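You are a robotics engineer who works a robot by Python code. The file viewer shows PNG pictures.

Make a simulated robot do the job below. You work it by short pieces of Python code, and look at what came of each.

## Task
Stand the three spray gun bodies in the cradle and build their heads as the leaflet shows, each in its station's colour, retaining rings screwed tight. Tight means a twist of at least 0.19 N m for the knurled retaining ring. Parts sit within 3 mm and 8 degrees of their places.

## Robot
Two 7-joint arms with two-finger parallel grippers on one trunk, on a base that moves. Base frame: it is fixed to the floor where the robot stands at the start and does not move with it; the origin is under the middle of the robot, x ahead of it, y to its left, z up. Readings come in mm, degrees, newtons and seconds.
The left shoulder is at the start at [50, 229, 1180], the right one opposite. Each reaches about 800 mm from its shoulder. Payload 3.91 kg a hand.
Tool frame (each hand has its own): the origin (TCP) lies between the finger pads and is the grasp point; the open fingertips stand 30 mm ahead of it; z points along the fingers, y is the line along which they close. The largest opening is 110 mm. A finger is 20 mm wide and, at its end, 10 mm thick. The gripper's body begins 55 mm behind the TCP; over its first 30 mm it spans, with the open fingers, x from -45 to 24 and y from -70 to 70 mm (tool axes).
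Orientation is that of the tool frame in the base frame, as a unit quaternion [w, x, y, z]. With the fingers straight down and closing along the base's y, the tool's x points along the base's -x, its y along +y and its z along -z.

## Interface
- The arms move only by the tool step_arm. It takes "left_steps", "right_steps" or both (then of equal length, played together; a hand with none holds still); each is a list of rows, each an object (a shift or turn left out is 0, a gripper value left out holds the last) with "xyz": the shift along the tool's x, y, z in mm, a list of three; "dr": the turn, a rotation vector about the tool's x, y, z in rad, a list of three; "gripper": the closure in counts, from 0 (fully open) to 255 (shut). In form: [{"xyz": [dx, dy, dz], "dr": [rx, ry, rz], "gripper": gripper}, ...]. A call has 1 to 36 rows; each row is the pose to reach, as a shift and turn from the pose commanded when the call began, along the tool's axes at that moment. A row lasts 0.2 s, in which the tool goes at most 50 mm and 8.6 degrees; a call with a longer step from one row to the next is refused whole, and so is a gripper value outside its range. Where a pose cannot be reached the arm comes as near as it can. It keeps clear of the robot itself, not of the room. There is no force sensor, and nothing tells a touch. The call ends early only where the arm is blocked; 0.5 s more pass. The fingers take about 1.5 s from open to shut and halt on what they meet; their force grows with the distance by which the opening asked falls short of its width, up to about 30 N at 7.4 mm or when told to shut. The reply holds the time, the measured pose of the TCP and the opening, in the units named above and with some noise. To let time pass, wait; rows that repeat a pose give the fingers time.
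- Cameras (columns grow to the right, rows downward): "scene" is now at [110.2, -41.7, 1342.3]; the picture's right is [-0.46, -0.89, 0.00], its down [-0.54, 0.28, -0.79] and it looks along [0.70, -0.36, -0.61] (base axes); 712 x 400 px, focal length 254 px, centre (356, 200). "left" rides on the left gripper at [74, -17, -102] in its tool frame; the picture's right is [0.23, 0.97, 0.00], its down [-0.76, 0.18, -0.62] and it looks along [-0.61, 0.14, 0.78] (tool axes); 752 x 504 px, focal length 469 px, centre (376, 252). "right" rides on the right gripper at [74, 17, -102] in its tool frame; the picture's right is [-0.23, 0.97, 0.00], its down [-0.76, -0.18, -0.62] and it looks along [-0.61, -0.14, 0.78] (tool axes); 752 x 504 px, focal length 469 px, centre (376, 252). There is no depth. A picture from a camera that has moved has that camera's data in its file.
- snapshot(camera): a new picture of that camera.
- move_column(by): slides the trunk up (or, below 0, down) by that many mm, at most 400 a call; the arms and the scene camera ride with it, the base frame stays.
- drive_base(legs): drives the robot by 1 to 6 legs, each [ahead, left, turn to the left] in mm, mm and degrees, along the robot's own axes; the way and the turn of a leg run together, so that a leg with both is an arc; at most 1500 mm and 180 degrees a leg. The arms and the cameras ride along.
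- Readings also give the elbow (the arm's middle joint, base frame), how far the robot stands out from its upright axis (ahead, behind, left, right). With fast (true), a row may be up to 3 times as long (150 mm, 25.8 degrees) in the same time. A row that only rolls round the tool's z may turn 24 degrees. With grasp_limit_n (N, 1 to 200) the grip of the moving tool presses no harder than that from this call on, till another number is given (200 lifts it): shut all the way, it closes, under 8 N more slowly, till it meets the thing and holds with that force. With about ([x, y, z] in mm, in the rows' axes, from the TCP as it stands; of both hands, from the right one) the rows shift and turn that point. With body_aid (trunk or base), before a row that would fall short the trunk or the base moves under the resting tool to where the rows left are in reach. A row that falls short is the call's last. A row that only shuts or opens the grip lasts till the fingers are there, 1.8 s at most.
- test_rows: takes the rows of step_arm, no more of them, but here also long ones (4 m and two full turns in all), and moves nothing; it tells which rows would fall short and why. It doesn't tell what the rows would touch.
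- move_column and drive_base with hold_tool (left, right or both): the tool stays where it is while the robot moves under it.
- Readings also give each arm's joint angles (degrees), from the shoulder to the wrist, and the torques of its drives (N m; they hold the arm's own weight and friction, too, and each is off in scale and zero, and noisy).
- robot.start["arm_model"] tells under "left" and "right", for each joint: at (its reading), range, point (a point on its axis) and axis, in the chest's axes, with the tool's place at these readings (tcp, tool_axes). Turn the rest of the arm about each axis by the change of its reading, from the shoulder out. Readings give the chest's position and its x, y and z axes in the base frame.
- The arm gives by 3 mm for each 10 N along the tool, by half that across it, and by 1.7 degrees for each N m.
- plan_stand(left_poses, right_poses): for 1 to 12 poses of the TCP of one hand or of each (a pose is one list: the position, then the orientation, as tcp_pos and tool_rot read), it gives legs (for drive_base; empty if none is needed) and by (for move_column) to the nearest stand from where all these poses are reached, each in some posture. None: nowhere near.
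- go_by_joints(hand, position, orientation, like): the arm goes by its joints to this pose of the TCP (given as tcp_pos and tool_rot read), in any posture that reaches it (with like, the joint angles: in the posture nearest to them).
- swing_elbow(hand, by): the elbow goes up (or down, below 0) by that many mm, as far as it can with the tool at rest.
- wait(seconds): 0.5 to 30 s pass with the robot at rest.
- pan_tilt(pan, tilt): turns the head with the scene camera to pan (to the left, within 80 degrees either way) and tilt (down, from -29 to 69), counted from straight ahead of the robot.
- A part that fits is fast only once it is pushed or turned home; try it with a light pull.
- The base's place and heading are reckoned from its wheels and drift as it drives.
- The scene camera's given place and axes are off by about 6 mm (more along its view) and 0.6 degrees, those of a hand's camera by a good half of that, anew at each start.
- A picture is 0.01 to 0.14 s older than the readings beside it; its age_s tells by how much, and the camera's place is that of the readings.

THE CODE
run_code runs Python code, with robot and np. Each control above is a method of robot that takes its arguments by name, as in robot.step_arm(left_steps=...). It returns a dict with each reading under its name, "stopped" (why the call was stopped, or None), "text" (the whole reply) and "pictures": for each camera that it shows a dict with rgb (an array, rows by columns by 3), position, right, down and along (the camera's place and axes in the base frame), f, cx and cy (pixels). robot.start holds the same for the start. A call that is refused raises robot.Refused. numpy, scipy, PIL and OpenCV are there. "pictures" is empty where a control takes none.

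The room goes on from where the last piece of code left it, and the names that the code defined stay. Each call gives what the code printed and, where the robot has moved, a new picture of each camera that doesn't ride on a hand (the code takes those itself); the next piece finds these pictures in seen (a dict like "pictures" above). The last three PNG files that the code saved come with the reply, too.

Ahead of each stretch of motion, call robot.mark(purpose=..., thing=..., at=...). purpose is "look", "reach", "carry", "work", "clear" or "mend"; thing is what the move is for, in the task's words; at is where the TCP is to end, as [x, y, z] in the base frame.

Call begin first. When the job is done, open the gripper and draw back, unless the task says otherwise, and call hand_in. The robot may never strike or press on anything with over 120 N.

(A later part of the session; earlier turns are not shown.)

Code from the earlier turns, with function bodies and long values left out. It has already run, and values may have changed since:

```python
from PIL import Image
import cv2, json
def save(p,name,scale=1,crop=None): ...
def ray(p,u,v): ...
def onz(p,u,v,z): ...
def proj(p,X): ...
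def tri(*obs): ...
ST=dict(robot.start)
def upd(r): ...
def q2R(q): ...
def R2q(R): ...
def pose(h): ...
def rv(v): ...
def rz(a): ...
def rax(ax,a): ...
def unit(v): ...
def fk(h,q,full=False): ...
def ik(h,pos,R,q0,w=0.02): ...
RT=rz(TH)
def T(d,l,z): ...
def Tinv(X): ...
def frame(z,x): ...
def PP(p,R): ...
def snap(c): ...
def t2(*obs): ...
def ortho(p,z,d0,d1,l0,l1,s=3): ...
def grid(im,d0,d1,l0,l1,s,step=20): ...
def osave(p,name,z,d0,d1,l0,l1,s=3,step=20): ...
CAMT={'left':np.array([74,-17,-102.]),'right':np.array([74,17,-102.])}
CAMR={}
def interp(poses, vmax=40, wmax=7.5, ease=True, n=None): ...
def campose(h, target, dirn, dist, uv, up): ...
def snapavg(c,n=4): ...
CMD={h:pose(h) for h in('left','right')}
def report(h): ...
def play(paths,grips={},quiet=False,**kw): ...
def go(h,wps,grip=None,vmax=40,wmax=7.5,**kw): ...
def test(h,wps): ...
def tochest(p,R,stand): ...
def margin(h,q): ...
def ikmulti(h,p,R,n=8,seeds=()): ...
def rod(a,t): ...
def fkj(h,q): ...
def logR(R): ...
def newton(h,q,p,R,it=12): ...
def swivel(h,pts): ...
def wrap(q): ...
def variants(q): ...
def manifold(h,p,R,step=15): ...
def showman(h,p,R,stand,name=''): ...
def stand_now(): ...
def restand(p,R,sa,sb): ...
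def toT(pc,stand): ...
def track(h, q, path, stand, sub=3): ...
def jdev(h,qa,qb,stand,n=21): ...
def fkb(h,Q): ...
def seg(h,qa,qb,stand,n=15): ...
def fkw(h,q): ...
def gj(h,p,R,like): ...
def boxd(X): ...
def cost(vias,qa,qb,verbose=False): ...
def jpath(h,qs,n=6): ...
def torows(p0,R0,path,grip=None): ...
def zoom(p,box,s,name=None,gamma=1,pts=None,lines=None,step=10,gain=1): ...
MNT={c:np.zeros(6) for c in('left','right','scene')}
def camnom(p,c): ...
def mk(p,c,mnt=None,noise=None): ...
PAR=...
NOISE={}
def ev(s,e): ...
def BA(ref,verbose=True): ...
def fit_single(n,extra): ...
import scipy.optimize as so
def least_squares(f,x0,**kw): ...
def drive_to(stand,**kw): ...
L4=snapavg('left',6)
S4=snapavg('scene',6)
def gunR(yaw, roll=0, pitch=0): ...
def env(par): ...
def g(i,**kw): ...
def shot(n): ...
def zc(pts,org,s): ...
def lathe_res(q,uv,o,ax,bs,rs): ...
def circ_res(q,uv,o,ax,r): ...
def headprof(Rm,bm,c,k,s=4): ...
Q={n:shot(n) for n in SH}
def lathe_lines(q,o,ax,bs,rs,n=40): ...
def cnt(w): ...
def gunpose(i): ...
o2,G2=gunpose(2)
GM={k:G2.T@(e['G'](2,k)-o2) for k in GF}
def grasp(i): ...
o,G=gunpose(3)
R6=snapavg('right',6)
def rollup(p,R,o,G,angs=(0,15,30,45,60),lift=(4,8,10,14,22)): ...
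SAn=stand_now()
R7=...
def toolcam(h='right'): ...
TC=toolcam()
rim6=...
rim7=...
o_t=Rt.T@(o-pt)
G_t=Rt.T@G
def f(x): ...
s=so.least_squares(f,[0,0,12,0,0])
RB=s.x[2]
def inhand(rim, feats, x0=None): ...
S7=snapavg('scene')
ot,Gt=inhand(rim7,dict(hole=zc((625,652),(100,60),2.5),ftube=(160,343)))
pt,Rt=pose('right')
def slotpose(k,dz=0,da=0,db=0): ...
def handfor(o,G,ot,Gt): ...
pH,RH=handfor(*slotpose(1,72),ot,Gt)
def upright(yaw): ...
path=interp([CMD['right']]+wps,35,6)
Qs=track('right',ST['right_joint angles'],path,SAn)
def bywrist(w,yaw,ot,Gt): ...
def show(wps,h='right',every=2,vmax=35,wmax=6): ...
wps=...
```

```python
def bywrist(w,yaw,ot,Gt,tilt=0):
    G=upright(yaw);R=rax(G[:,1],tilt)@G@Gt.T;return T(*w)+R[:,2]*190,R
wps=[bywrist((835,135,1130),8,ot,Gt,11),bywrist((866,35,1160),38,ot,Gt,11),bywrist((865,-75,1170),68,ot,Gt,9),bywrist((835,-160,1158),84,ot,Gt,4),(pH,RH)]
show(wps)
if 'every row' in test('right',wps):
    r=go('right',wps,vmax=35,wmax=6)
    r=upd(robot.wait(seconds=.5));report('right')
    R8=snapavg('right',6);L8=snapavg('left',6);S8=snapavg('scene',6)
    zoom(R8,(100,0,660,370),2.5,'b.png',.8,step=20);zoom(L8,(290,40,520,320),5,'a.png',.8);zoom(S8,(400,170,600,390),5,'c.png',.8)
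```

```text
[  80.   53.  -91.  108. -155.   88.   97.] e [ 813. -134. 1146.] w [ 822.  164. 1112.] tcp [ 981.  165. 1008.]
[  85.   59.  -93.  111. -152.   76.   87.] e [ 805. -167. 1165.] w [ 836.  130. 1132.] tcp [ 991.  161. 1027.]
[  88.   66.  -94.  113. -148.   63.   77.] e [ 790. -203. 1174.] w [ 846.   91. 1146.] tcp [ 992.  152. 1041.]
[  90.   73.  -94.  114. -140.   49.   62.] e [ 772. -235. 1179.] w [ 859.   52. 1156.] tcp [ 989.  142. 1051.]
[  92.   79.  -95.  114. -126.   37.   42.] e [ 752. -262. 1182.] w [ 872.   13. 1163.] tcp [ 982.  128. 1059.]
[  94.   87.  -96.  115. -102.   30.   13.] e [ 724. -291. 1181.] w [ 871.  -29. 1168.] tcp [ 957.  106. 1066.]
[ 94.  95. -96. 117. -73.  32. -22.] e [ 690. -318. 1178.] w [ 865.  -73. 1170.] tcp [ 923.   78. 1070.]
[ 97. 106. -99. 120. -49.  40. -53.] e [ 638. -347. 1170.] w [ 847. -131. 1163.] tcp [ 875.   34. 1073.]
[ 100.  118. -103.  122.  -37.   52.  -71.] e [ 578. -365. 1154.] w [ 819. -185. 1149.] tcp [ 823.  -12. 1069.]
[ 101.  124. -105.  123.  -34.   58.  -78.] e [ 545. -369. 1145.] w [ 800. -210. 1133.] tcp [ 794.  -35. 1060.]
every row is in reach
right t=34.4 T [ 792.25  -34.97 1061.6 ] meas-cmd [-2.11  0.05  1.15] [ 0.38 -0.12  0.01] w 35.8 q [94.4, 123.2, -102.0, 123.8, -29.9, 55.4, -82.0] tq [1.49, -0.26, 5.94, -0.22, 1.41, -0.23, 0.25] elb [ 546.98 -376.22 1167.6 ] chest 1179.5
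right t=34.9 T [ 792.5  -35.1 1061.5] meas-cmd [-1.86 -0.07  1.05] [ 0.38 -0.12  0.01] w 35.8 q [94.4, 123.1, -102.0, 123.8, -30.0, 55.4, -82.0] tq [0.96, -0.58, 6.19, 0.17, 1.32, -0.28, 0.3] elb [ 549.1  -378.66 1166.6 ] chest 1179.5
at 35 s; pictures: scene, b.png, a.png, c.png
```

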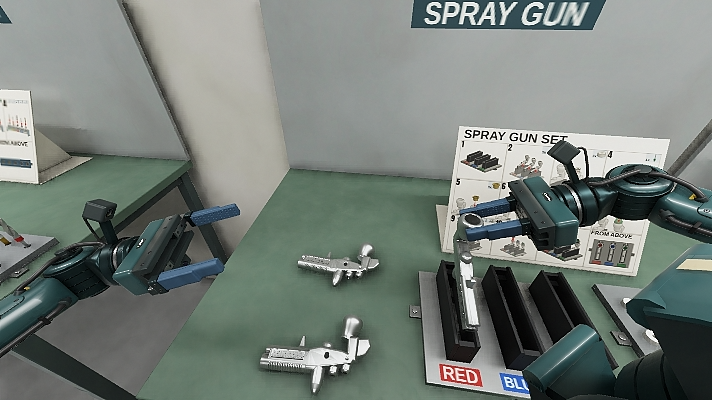

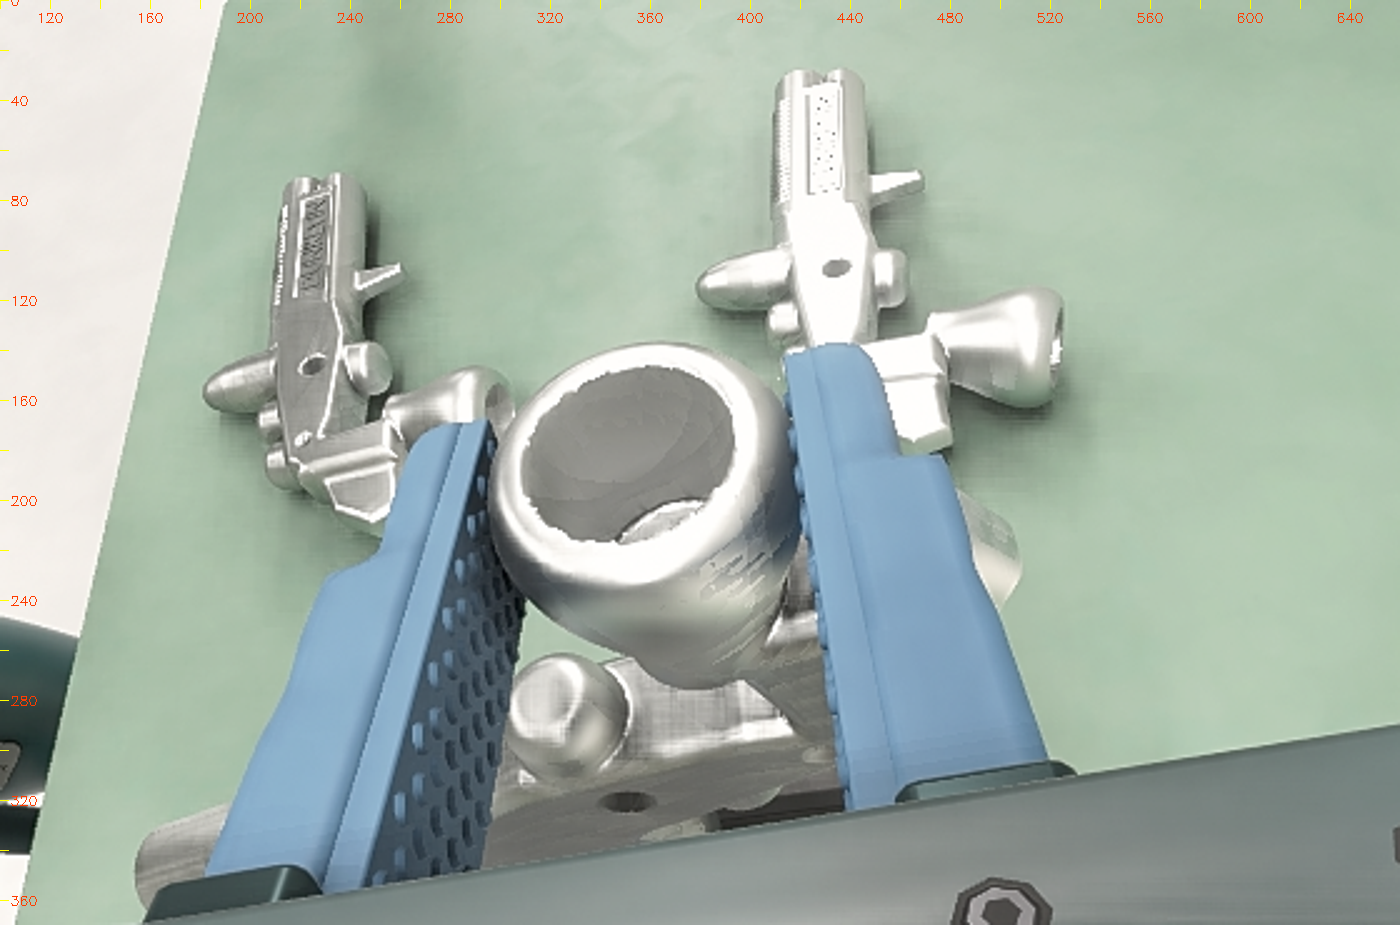

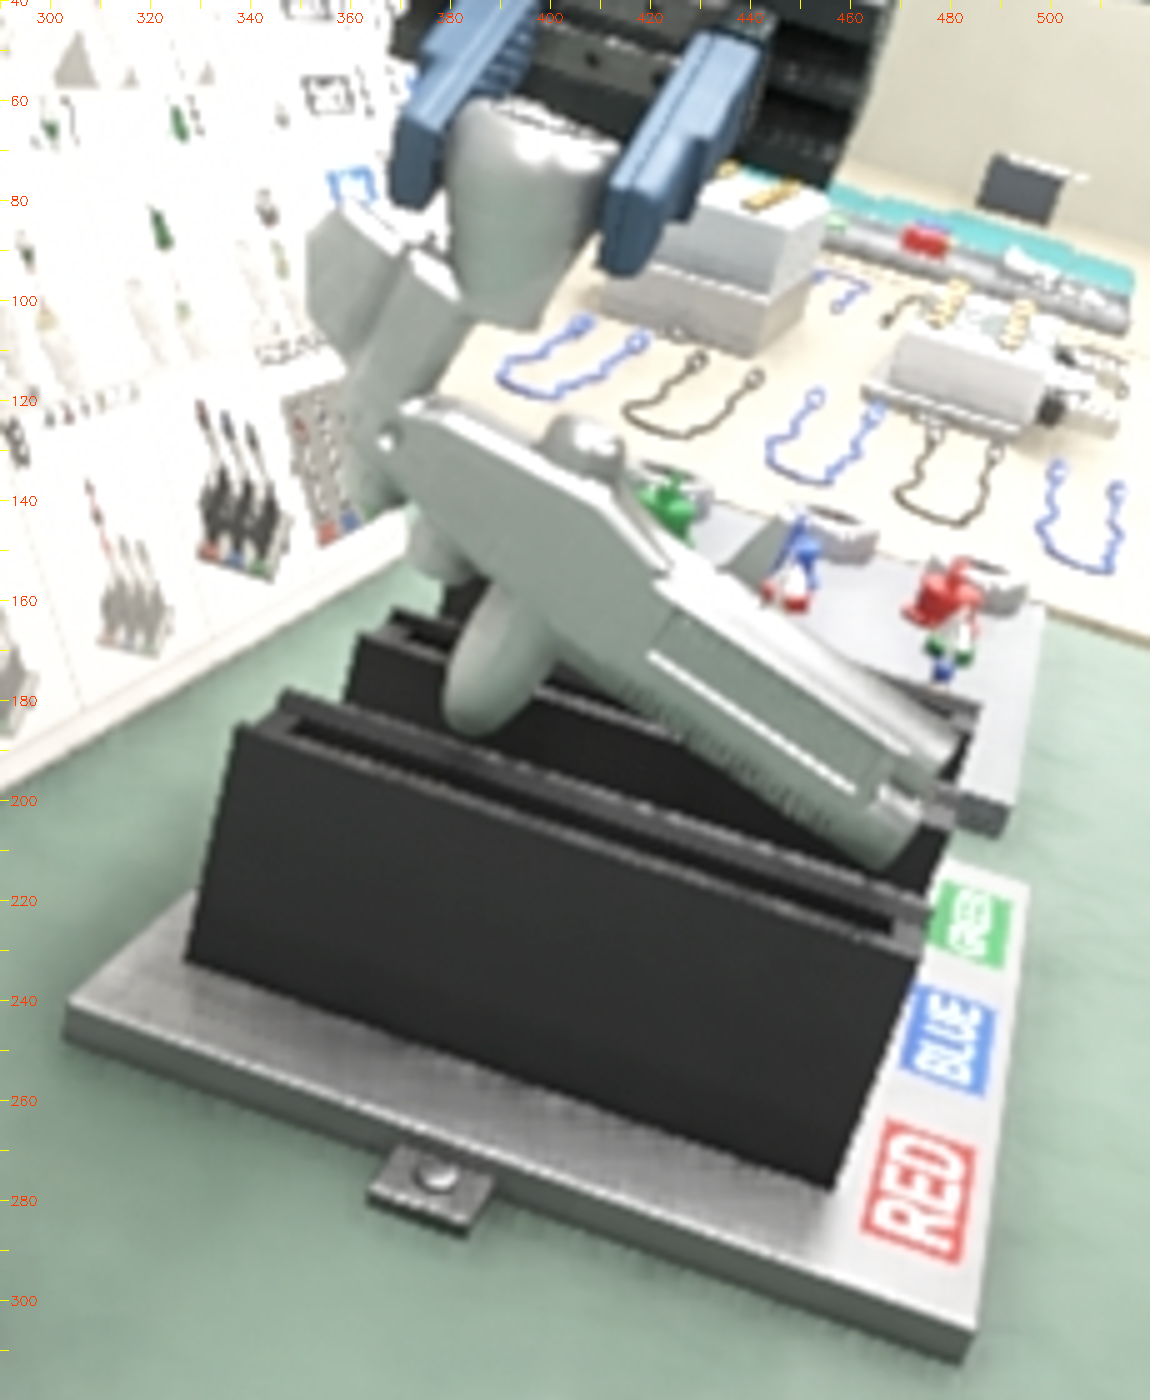

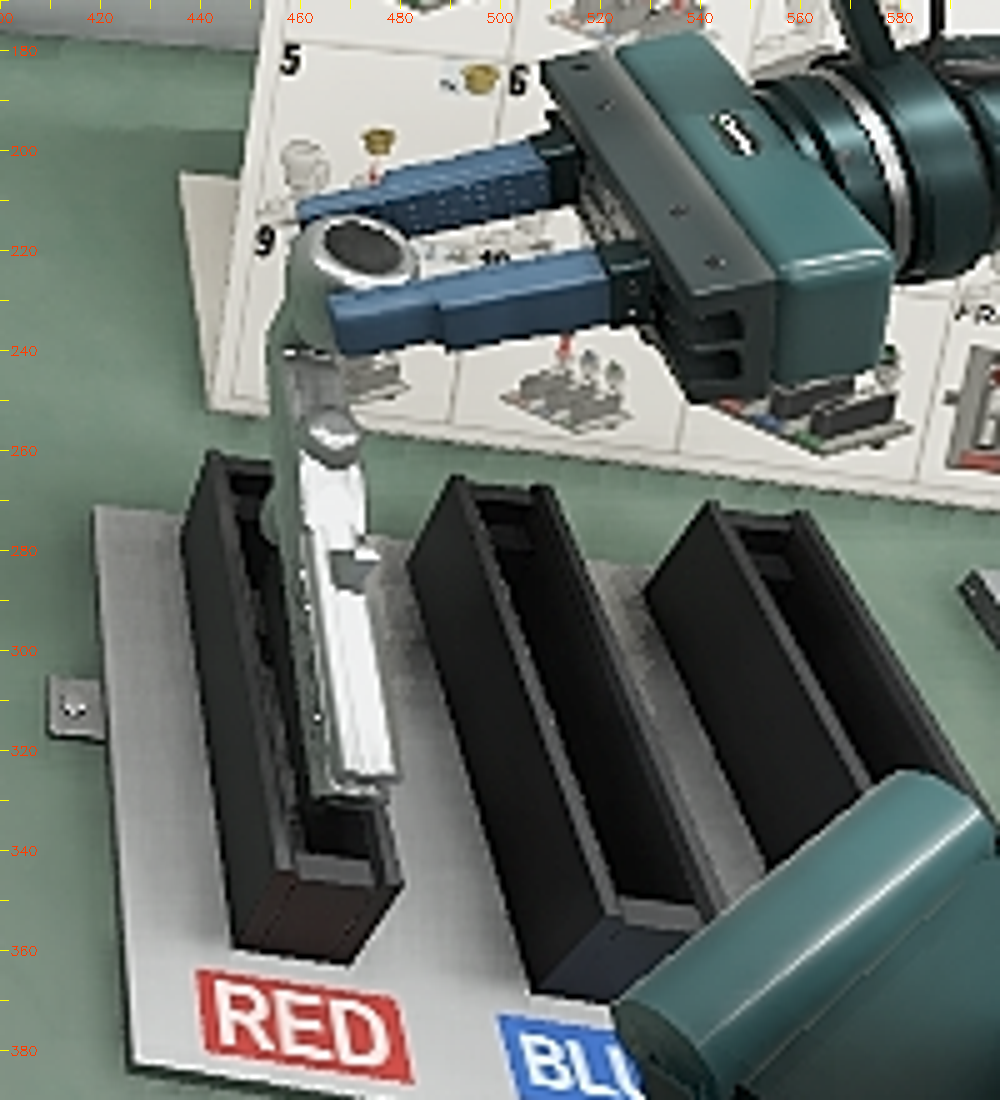

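```python
def onplane(q,uv,o,n):
    c,d=ray(q,*uv);return c+d*((o-c)@n)/(d@n)
GM['boss']=G2.T@(onplane(Q['R4'],(264,208),o2,G2[:,2])-o2);print(GM['boss'])
qR8,qL8,qS8=mk(R8,'right'),mk(L8,'left'),mk(S8,'scene',noise=NOISE['S4'])
qL8=mk(L4,'left',noise=NOISE['L4']);qL8['rgb']=L8['rgb'];qS8=mk(S4,'scene',noise=NOISE['S4']);qS8['rgb']=S8['rgb']
def gortho(q,o,G,n=0,s=6,flip=False):
    bb,hh=np.meshgrid(np.arange(10,-140,-1/s),np.arange(-55,140,1/s),indexing='ij')
    X=o+bb[...,None]*G[:,0]+hh[...,None]*G[:,1]+n*G[:,2];uv=(proj(q,X)-.5).astype(np.float32)
    im=cv2.remap(q['rgb'],uv[...,0],uv[...,1],cv2.INTER_CUBIC)
    for b in range(10,-140,-10):
        cv2.putText(im,str(b),(2,int((10-b)*s)+4),0,.4,(255,0,0),1)
        for h in range(-50,140,10): cv2.circle(im,(int((h+55)*s),int((10-b)*s)),1,(255,0,255),-1)
    for h in range(-50,140,10): cv2.putText(im,str(h),(int((h+55)*s)-10,12),0,.4,(255,0,0),1)
    return im
Image.fromarray(gortho(qR8,o2,G2)).save('a.png')
rim8=zc([(521,470),(530,432),(565,392),(620,367),(670,367),(715,390),(735,437),(722,487),(680,527),(620,543),(568,533),(533,505)],(100,0),2.5)
def fitgun(o0,G0,rim,obs):
    def P_(x): return o0+x[:3],rv(x[3:])@G0
    def f(x):
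        o,G=P_(x);r=[]
        if rim is not None: r.append(circ_res(rim[0],rim[1],o,G[:,0],RB)/.35)
        for q,k,uv,sd in obs: r.append((proj(q,o+G@(GM[k] if isinstance(k,str) else np.array(k)))-uv)/sd)
        return np.concatenate(r)
    s=so.least_squares(f,np.zeros(6));print('res',s.fun[-2*len(obs):]);return P_(s.x)
def cmp_slot(o,G,k):
    os_,Gs=slotpose(k);print('offset',Tinv(o-os_),'turn d,l,z',np.degrees(RT.T@logR(G@Gs.T)),'spur',Tinv(o+G@[-126,18,0]-os_-Gs@[-126,18,0]),'hend',Tinv(o+G@[-120,118,0]-os_-Gs@[-120,118,0]))
pt,Rt=pose('right')
obs=[(qR8,'hole',zc((628,802),(100,0),2.5),1),(qL8,(-67,-12.9,-12),(367.6,127.6),.7),(qL8,(-58.7,73,0),(446.6,142.6),.7),(qS8,'bore',(472,219.2),.5),(qS8,(-58.7,73,0),(473.6,281.2),.5),(qS8,'ftube',(473.2,327),.7),(qS8,'boss',(466.8,256.4),.7)]
og,Gg=fitgun(pt+Rt@ot,Rt@Gt,(qR8,rim8),obs);cmp_slot(og,Gg,1);cmp_slot(pt+Rt@ot,Rt@Gt,1)
Image.fromarray(gortho(qL8,og,Gg)).save('b.png')
```

```text
[-54.77  27.98  -0.  ]
res [ 0.61 -1.95  1.26 -1.82  2.04 -0.23  1.5   0.98 -0.   -0.6   0.23 -0.04  0.92 -1.08]
offset [-2.98  2.42 69.25] turn d,l,z [ 0.08 -1.54  1.77] spur [ 0.41  2.09 68.81] hend [ 0.35 -1.   66.12]
offset [-1.87 -0.12 73.15] turn d,l,z [ 0.38 -0.12  0.01] spur [-1.61  0.71 73.11] hend [-1.62  0.64 72.9 ]
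at 35 s; pictures: a.png, b.png
```

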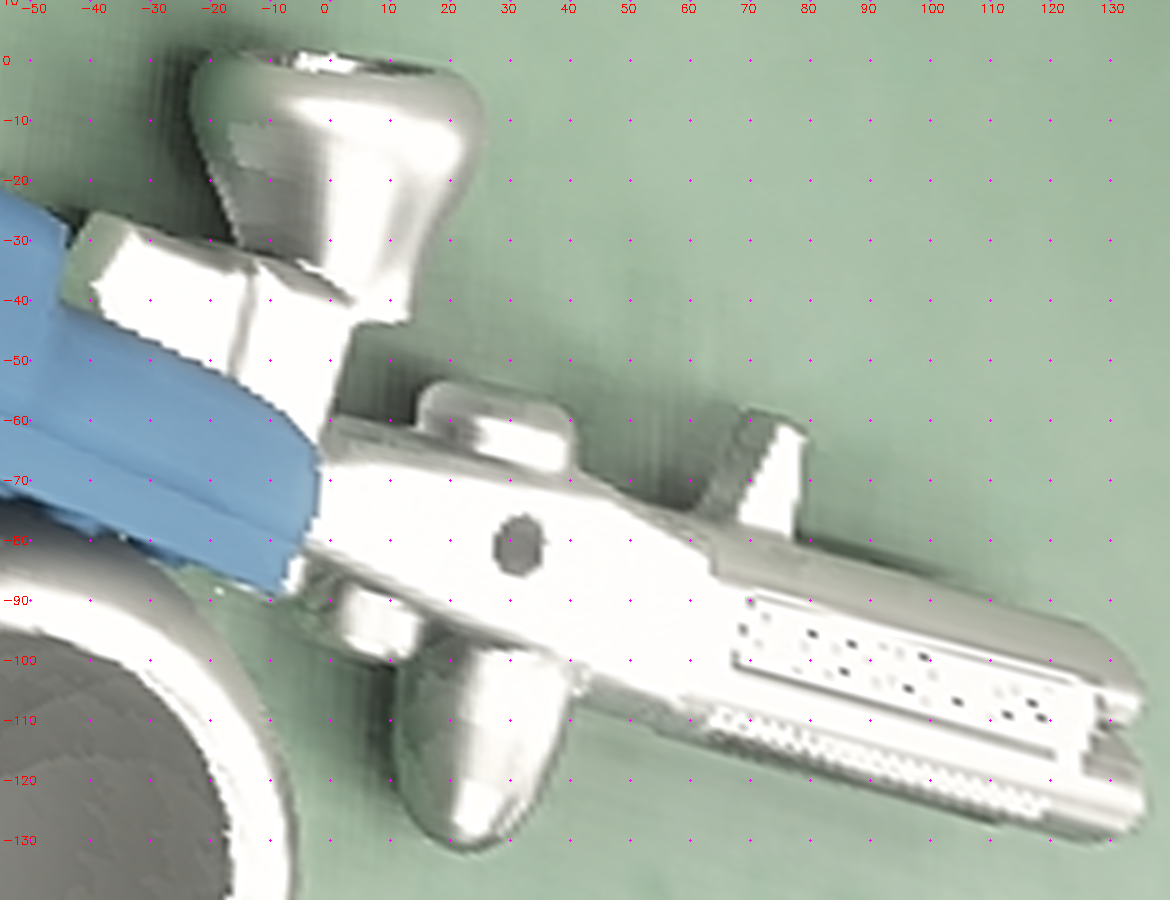

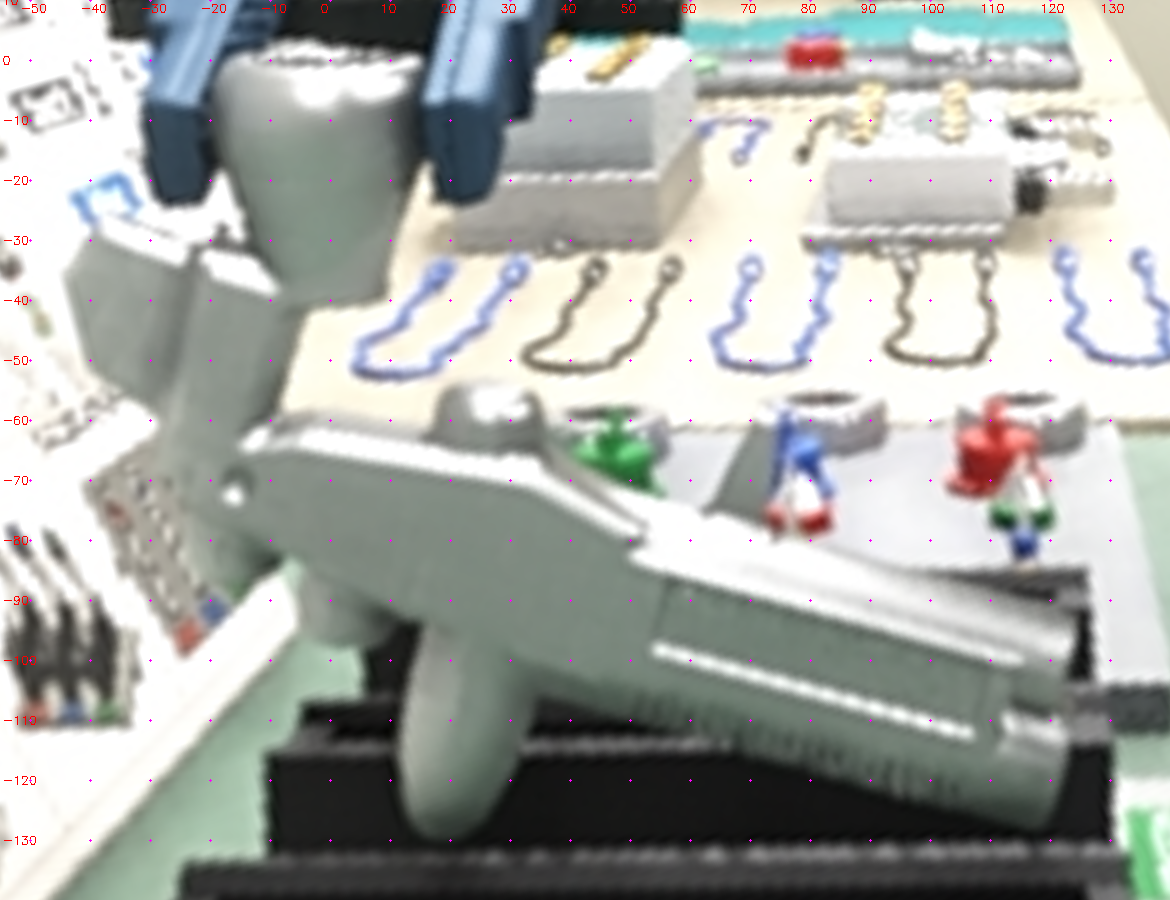

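```python
def correct(h,o,G,ot_,Gt_):
    # move the hand so that a held thing at (o,G) comes to (ot_,Gt_); relative to the commanded pose
    M=Gt_@G.T;p,R=CMD[h];return ot_+M@(p-o),M@R
os_,Gs=slotpose(1,2.5,-.3)
Gs2=rz(.3)@Gs
w1=correct('right',og,Gg,os_+[0,0,60],Gs2);w2=correct('right',og,Gg,os_+[0,0,28],Gs2);w3=correct('right',og,Gg,os_,Gs2)
r=go('right',[w1,w2],vmax=10)
r=upd(robot.wait(seconds=.5));report('right')
def views(n=4):
    global Rn,Ln,Sn
    Rn=snapavg('right',n);Ln=snapavg('left',n);Sn=snapavg('scene',n)
views()
zoom(Rn,(100,100,660,370),2.5,'b.png',.8,step=20);zoom(Ln,(290,70,520,320),5,'a.png',.8);zoom(Sn,(400,190,560,390),6,'c.png',.8)
```

```text
right t=37.2 T [ 795.8   -39.15 1022.2 ] meas-cmd [-0.7  -1.61  0.56] [0.11 0.01 0.07] w 35.8 q [94.1, 122.0, -109.3, 121.8, -29.6, 52.4, -87.4] tq [1.3, -0.2, 6.09, 0.58, 1.24, 0.04, 0.25] elb [ 554.41 -371.97 1163.6 ] chest 1179.5
right t=37.7 T [ 795.86  -39.02 1022.2 ] meas-cmd [-0.64 -1.48  0.56] [ 0.06 -0.07  0.02] w 35.8 q [94.1, 122.0, -109.3, 121.8, -29.6, 52.4, -87.3] tq [0.93, -0.57, 6.09, 0.34, 1.26, 0.04, 0.28] elb [ 554.41 -371.97 1163.6 ] chest 1179.5
at 38 s; pictures: scene, b.png, a.png, c.png
```

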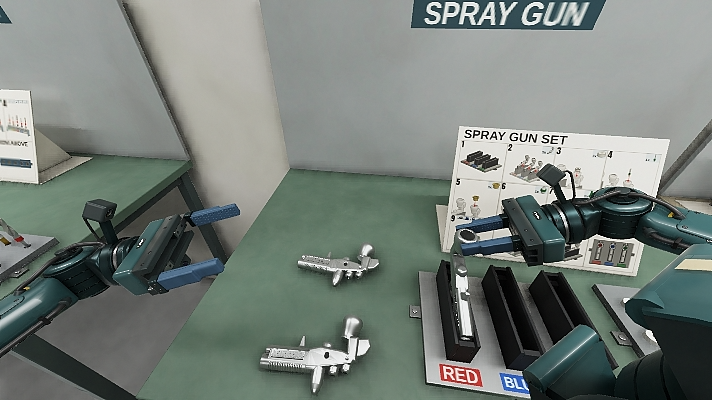

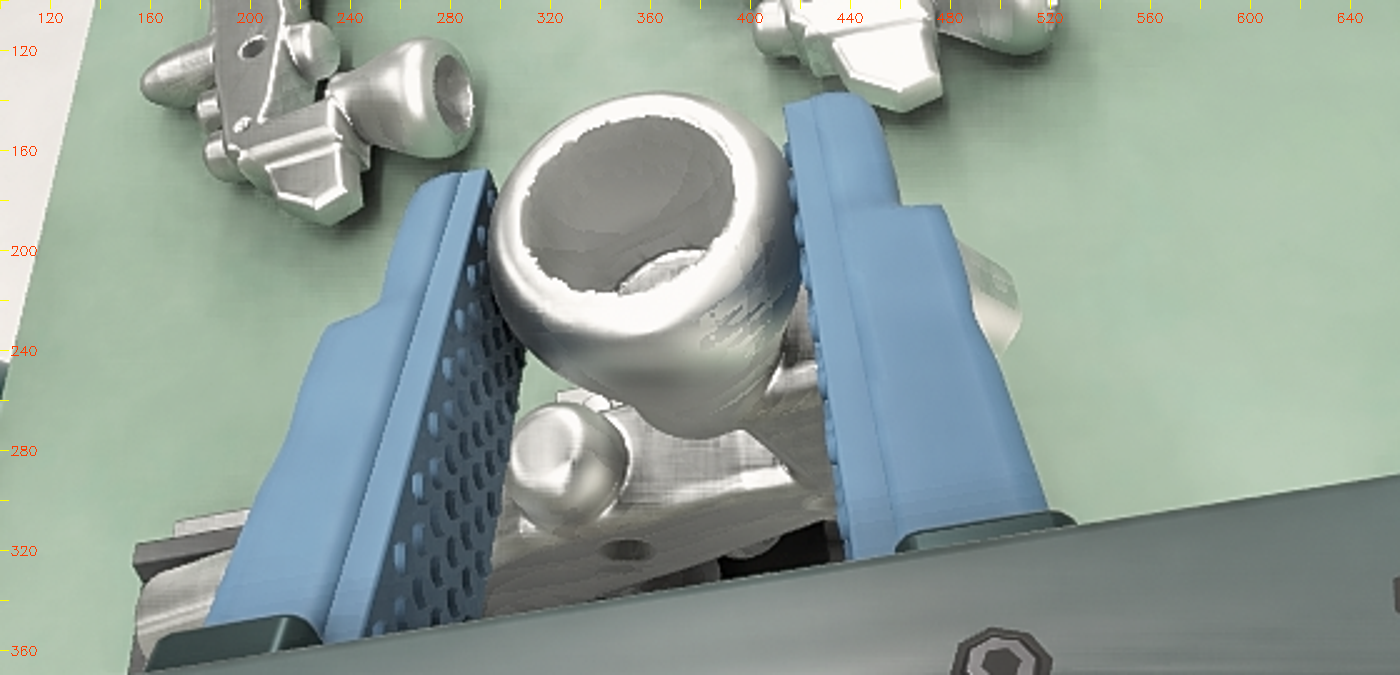

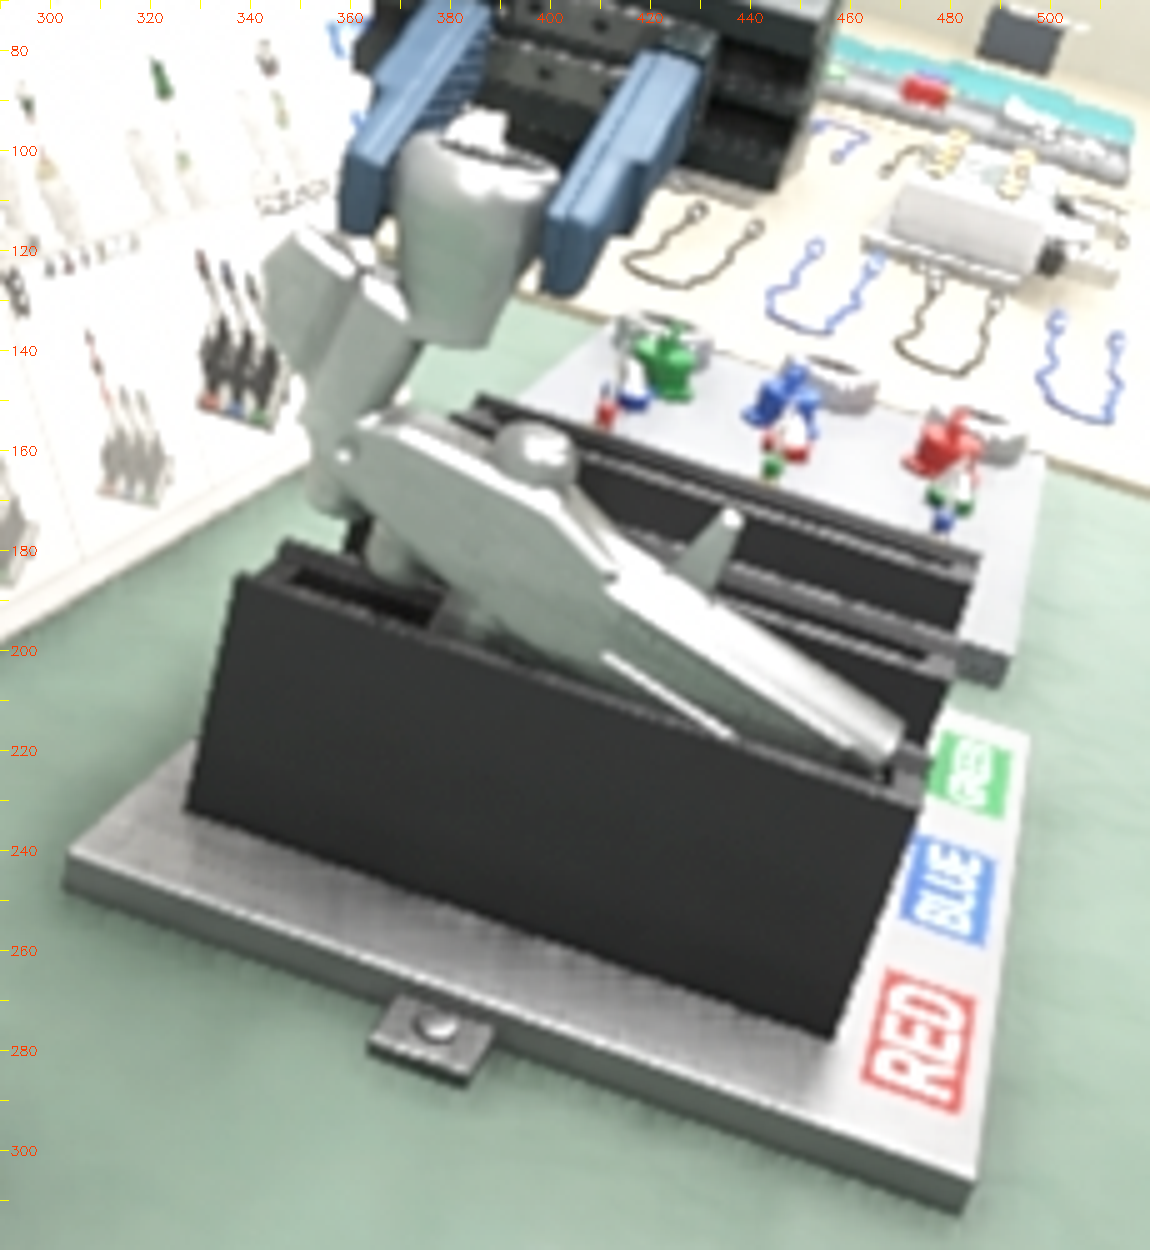

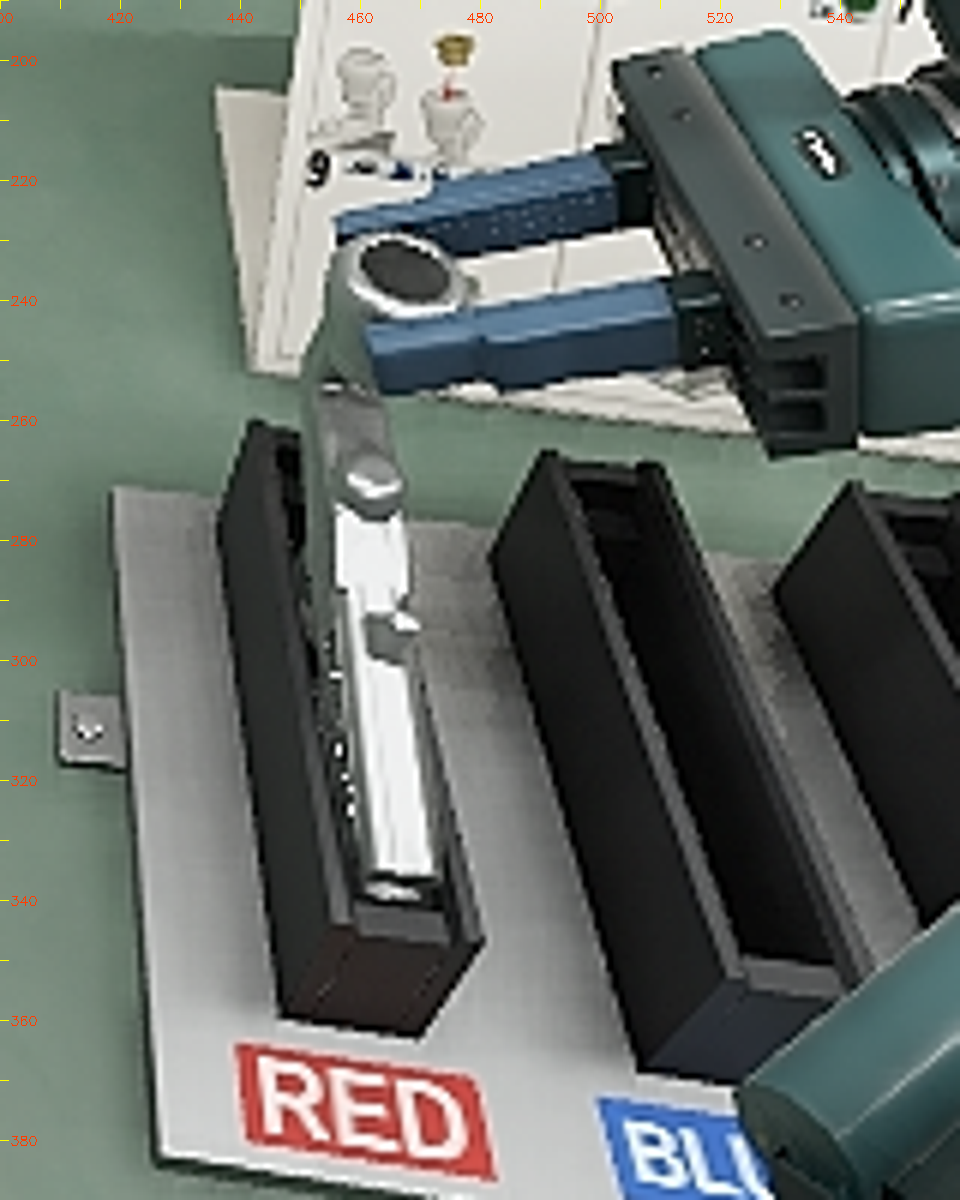

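```python
adj=T(-.5,1.0,0)
r=go('right',[(w3[0]+adj,w3[1])],vmax=8)
r=upd(robot.wait(seconds=.5));report('right')
views()
zoom(Rn,(100,100,660,370),2.5,'b.png',.8,step=20);zoom(Ln,(290,70,520,320),5,'a.png',.8);zoom(Sn,(400,190,560,390),6,'c.png',.8)
```

```text
right t=39.2 T [ 792.23  -36.46 1001.5 ] meas-cmd [-3.77  0.07  7.86] [ 0.91 -0.08  0.4 ] w 35.6 q [95.3, 120.8, -115.2, 120.4, -28.2, 50.6, -92.9] tq [-2.41, -0.82, 2.53, -2.3, -1.42, -1.34, 0.26] elb [ 558.56 -372.65 1155.3 ] chest 1179.7
right t=39.7 T [ 792.23  -36.46 1001.5 ] meas-cmd [-3.77  0.07  7.86] [ 0.91 -0.08  0.4 ] w 35.5 q [95.3, 120.8, -115.2, 120.4, -28.2, 50.6, -92.8] tq [-2.16, -0.02, 2.23, -2.22, -1.4, -1.5, 0.22] elb [ 558.56 -372.65 1155.3 ] chest 1179.6
at 40 s; pictures: scene, b.png, a.png, c.png
```

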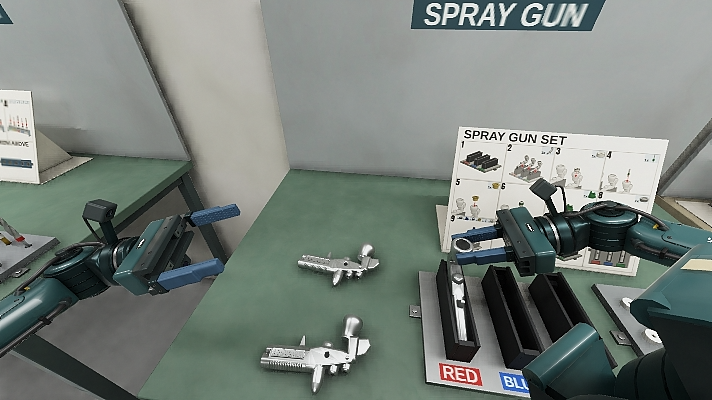

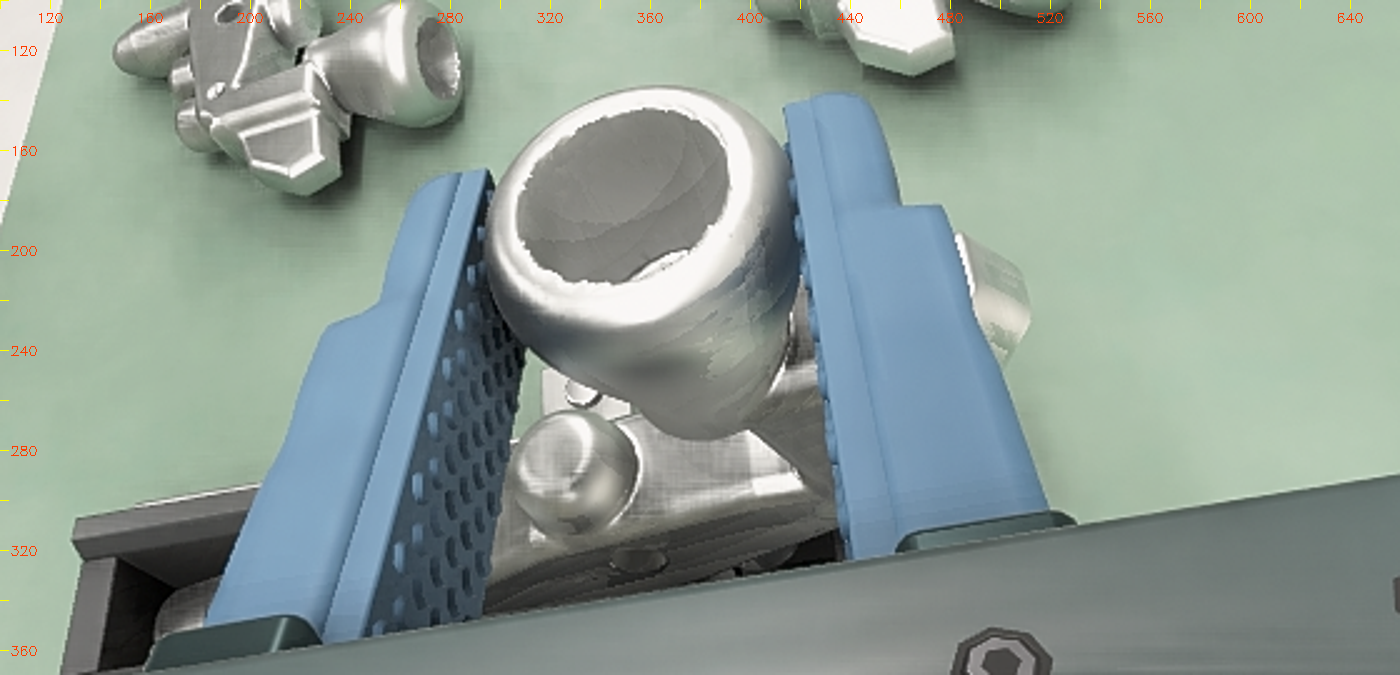

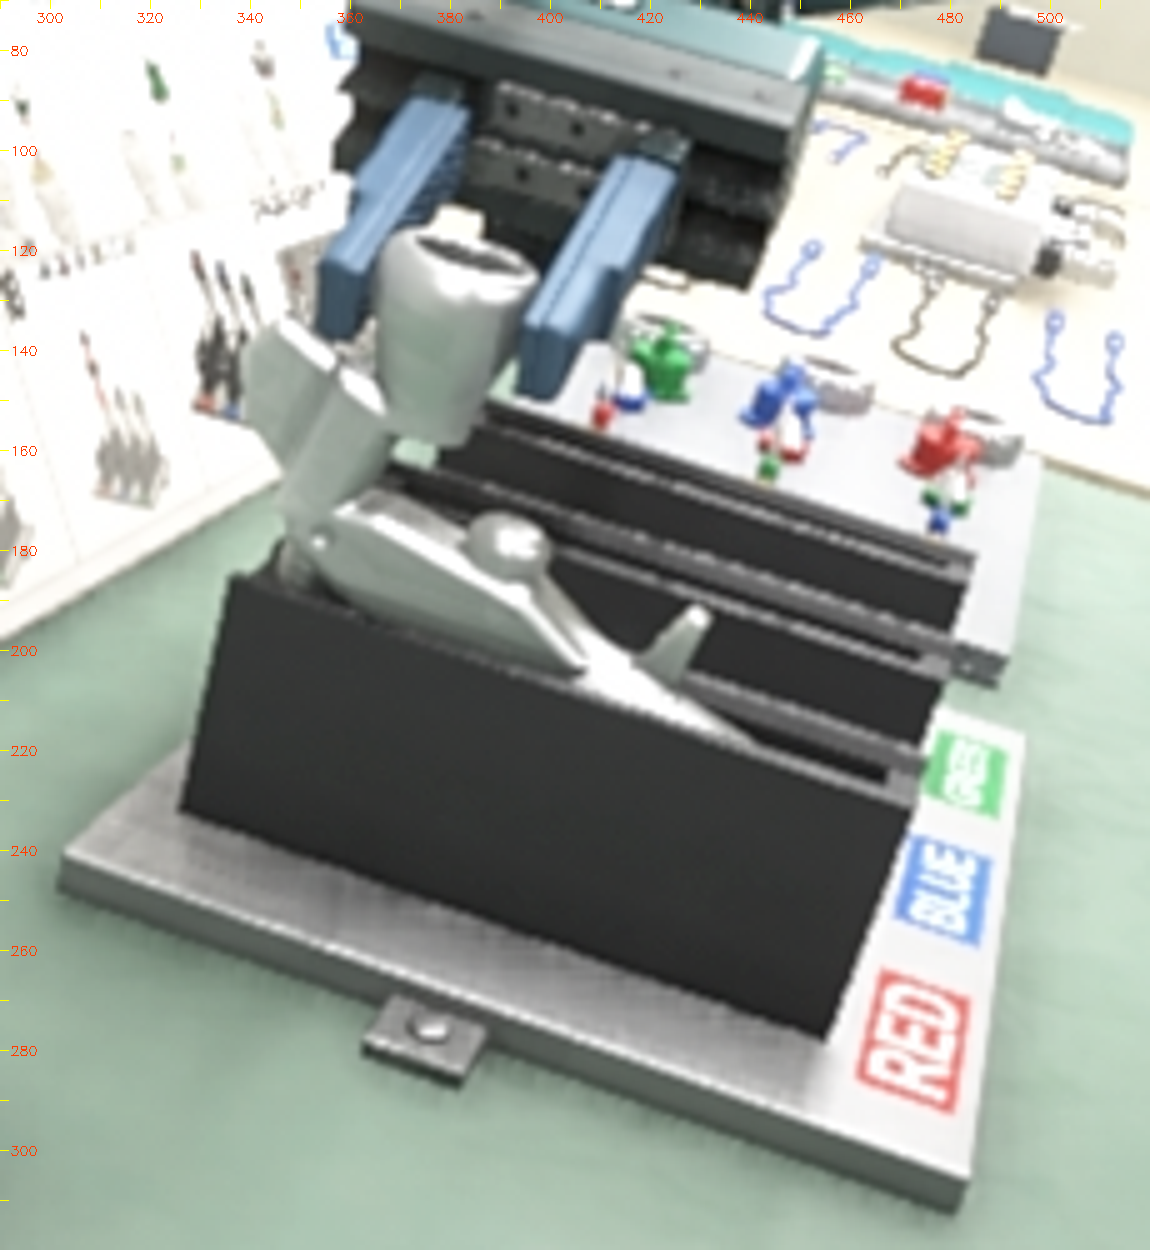

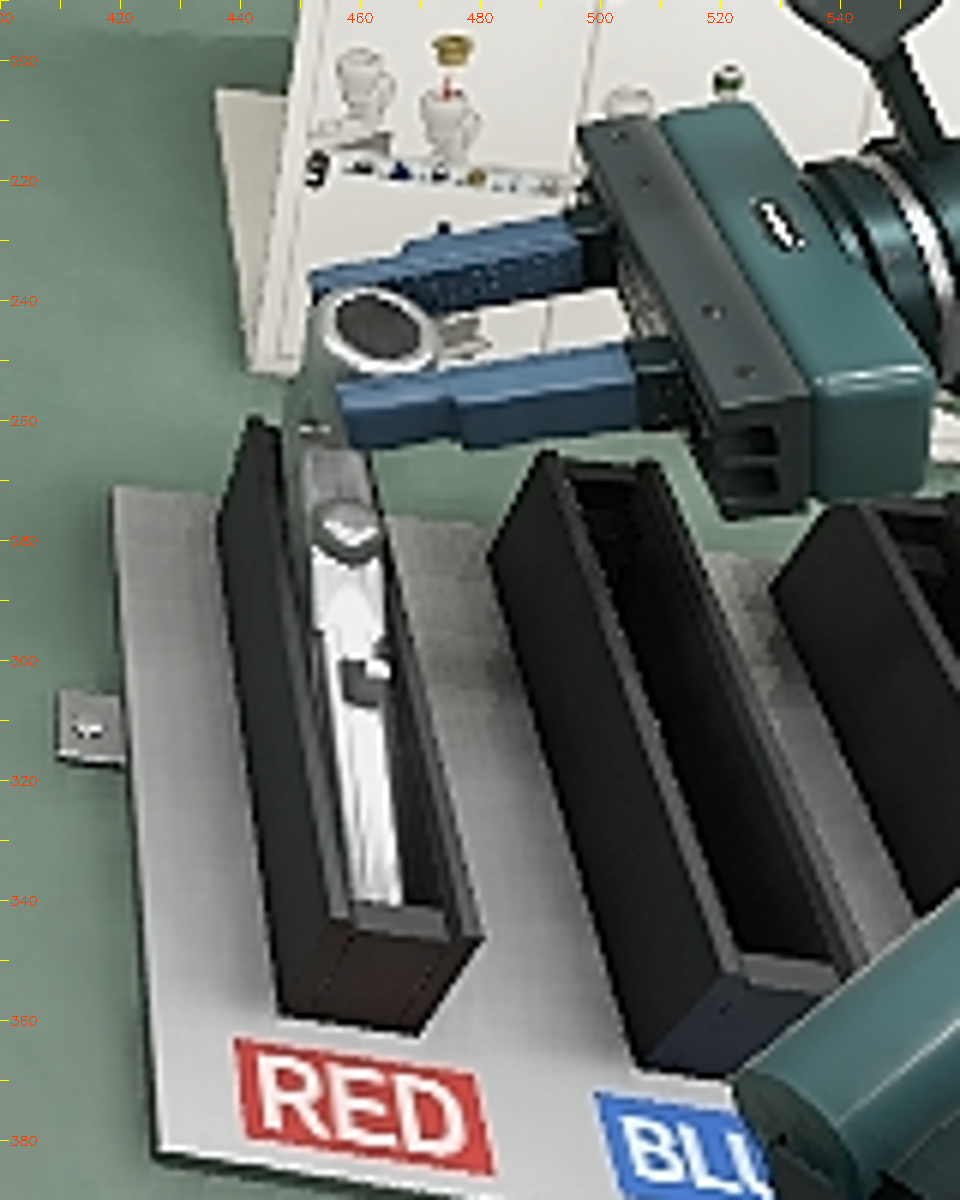

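```python
def like(ref,p,c,noise=None):
    q=mk(ref,c,noise=noise);q['rgb']=p['rgb'];return q
def sortho(q,k,s=7,n=0,extra=None):
    e=env(PAR);cc,aa=np.meshgrid(np.arange(150,-5,-1/s),np.arange(20,-175,-1/s),indexing='ij');M=RT@rz(PAR['yaw'])
    X=e['C'](0,k*PAR['P']+n,0)+aa[...,None]*M[:,0]+cc[...,None]*M[:,2];uv=(proj(q,X)-.5).astype(np.float32)
    im=cv2.remap(q['rgb'],uv[...,0],uv[...,1],cv2.INTER_CUBIC);im=((im/255.)**.8*255).astype(np.uint8)
    px=lambda a,c:(int((20-a)*s),int((150-c)*s));P_=PAR
    for a0,a1,c in((0,-P_['Te'],P_['He']),(P_['r1f'],P_['r1n'],P_['r1h']),(P_['r2f'],P_['r2n'],P_['r2h']),(P_['r3f'],P_['r3n'],P_['r3h']),(-P_['Ln']+P_['Te'],-P_['Ln'],P_['He'])):
        cv2.rectangle(im,px(a0,0),px(a1,c),(255,255,0),1)
    for c in range(0,150,10):
        cv2.putText(im,str(c),(2,px(0,c)[1]+4),0,.4,(255,0,0),1)
        for a in range(-170,20,10): cv2.circle(im,px(a,c),1,(255,0,255),-1)
    for a in range(-170,20,10): cv2.putText(im,str(a),(px(a,0)[0]-10,12),0,.4,(255,0,0),1)
    if extra is not None:
        for X in extra:
            w=M.T@(X-e['C'](0,k*PAR['P'],0));cv2.circle(im,px(w[0],w[2]),3,(0,255,255),-1)
    return im
qR,qL,qS=mk(Rn,'right'),like(L4,Ln,'left',NOISE['L4']),like(S4,Sn,'scene',NOISE['S4'])
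rim=zc([(516,212),(526,172),(562,133),(615,110),(665,107),(710,128),(730,175),(716,226),(675,266),(615,284),(563,274),(528,246)],(100,100),2.5)
obs=[(qR,'hole',zc((640,560),(100,100),2.5),1),(qL,(-67,-12.9,-12),zc((322,542),(290,70),5)+[1,0],.7),(qL,(-58.7,73,0),zc((698,612),(290,70),5)+[1,0],.7),(qS,'bore',zc((379,324),(400,190),6),.5),(qS,(-58.7,73,0),zc((378,668),(400,190),6),.5),(qS,'boss',zc((348,522),(400,190),6),.7)]
pt,Rt=pose('right');og2,Gg2=fitgun(pt+Rt@ot,Rt@Gt,(qR,rim),obs);cmp_slot(og2,Gg2,1)
OUT=[(-75,-24),(-82,-23.5),(-87,-21),(-90,-16),(-87,-10),(-97,3),(-129,19),(-127.5,116),(-120,121),(-100,124),(-94,124)]
Image.fromarray(sortho(qL,1,extra=[og2+Gg2@[b,h,0] for b,h in OUT])).save('a.png')
```

```text
res [-0.02 -3.1   1.6  -3.52  1.43  0.19  2.11  1.53  0.76  1.    2.2   0.18]
offset [-2.87  1.09 11.19] turn d,l,z [-1.17 -1.83 -0.71] spur [ 1.15 -1.29 10.71] hend [1.01 0.04 7.5 ]
at 40 s; pictures: a.png
```

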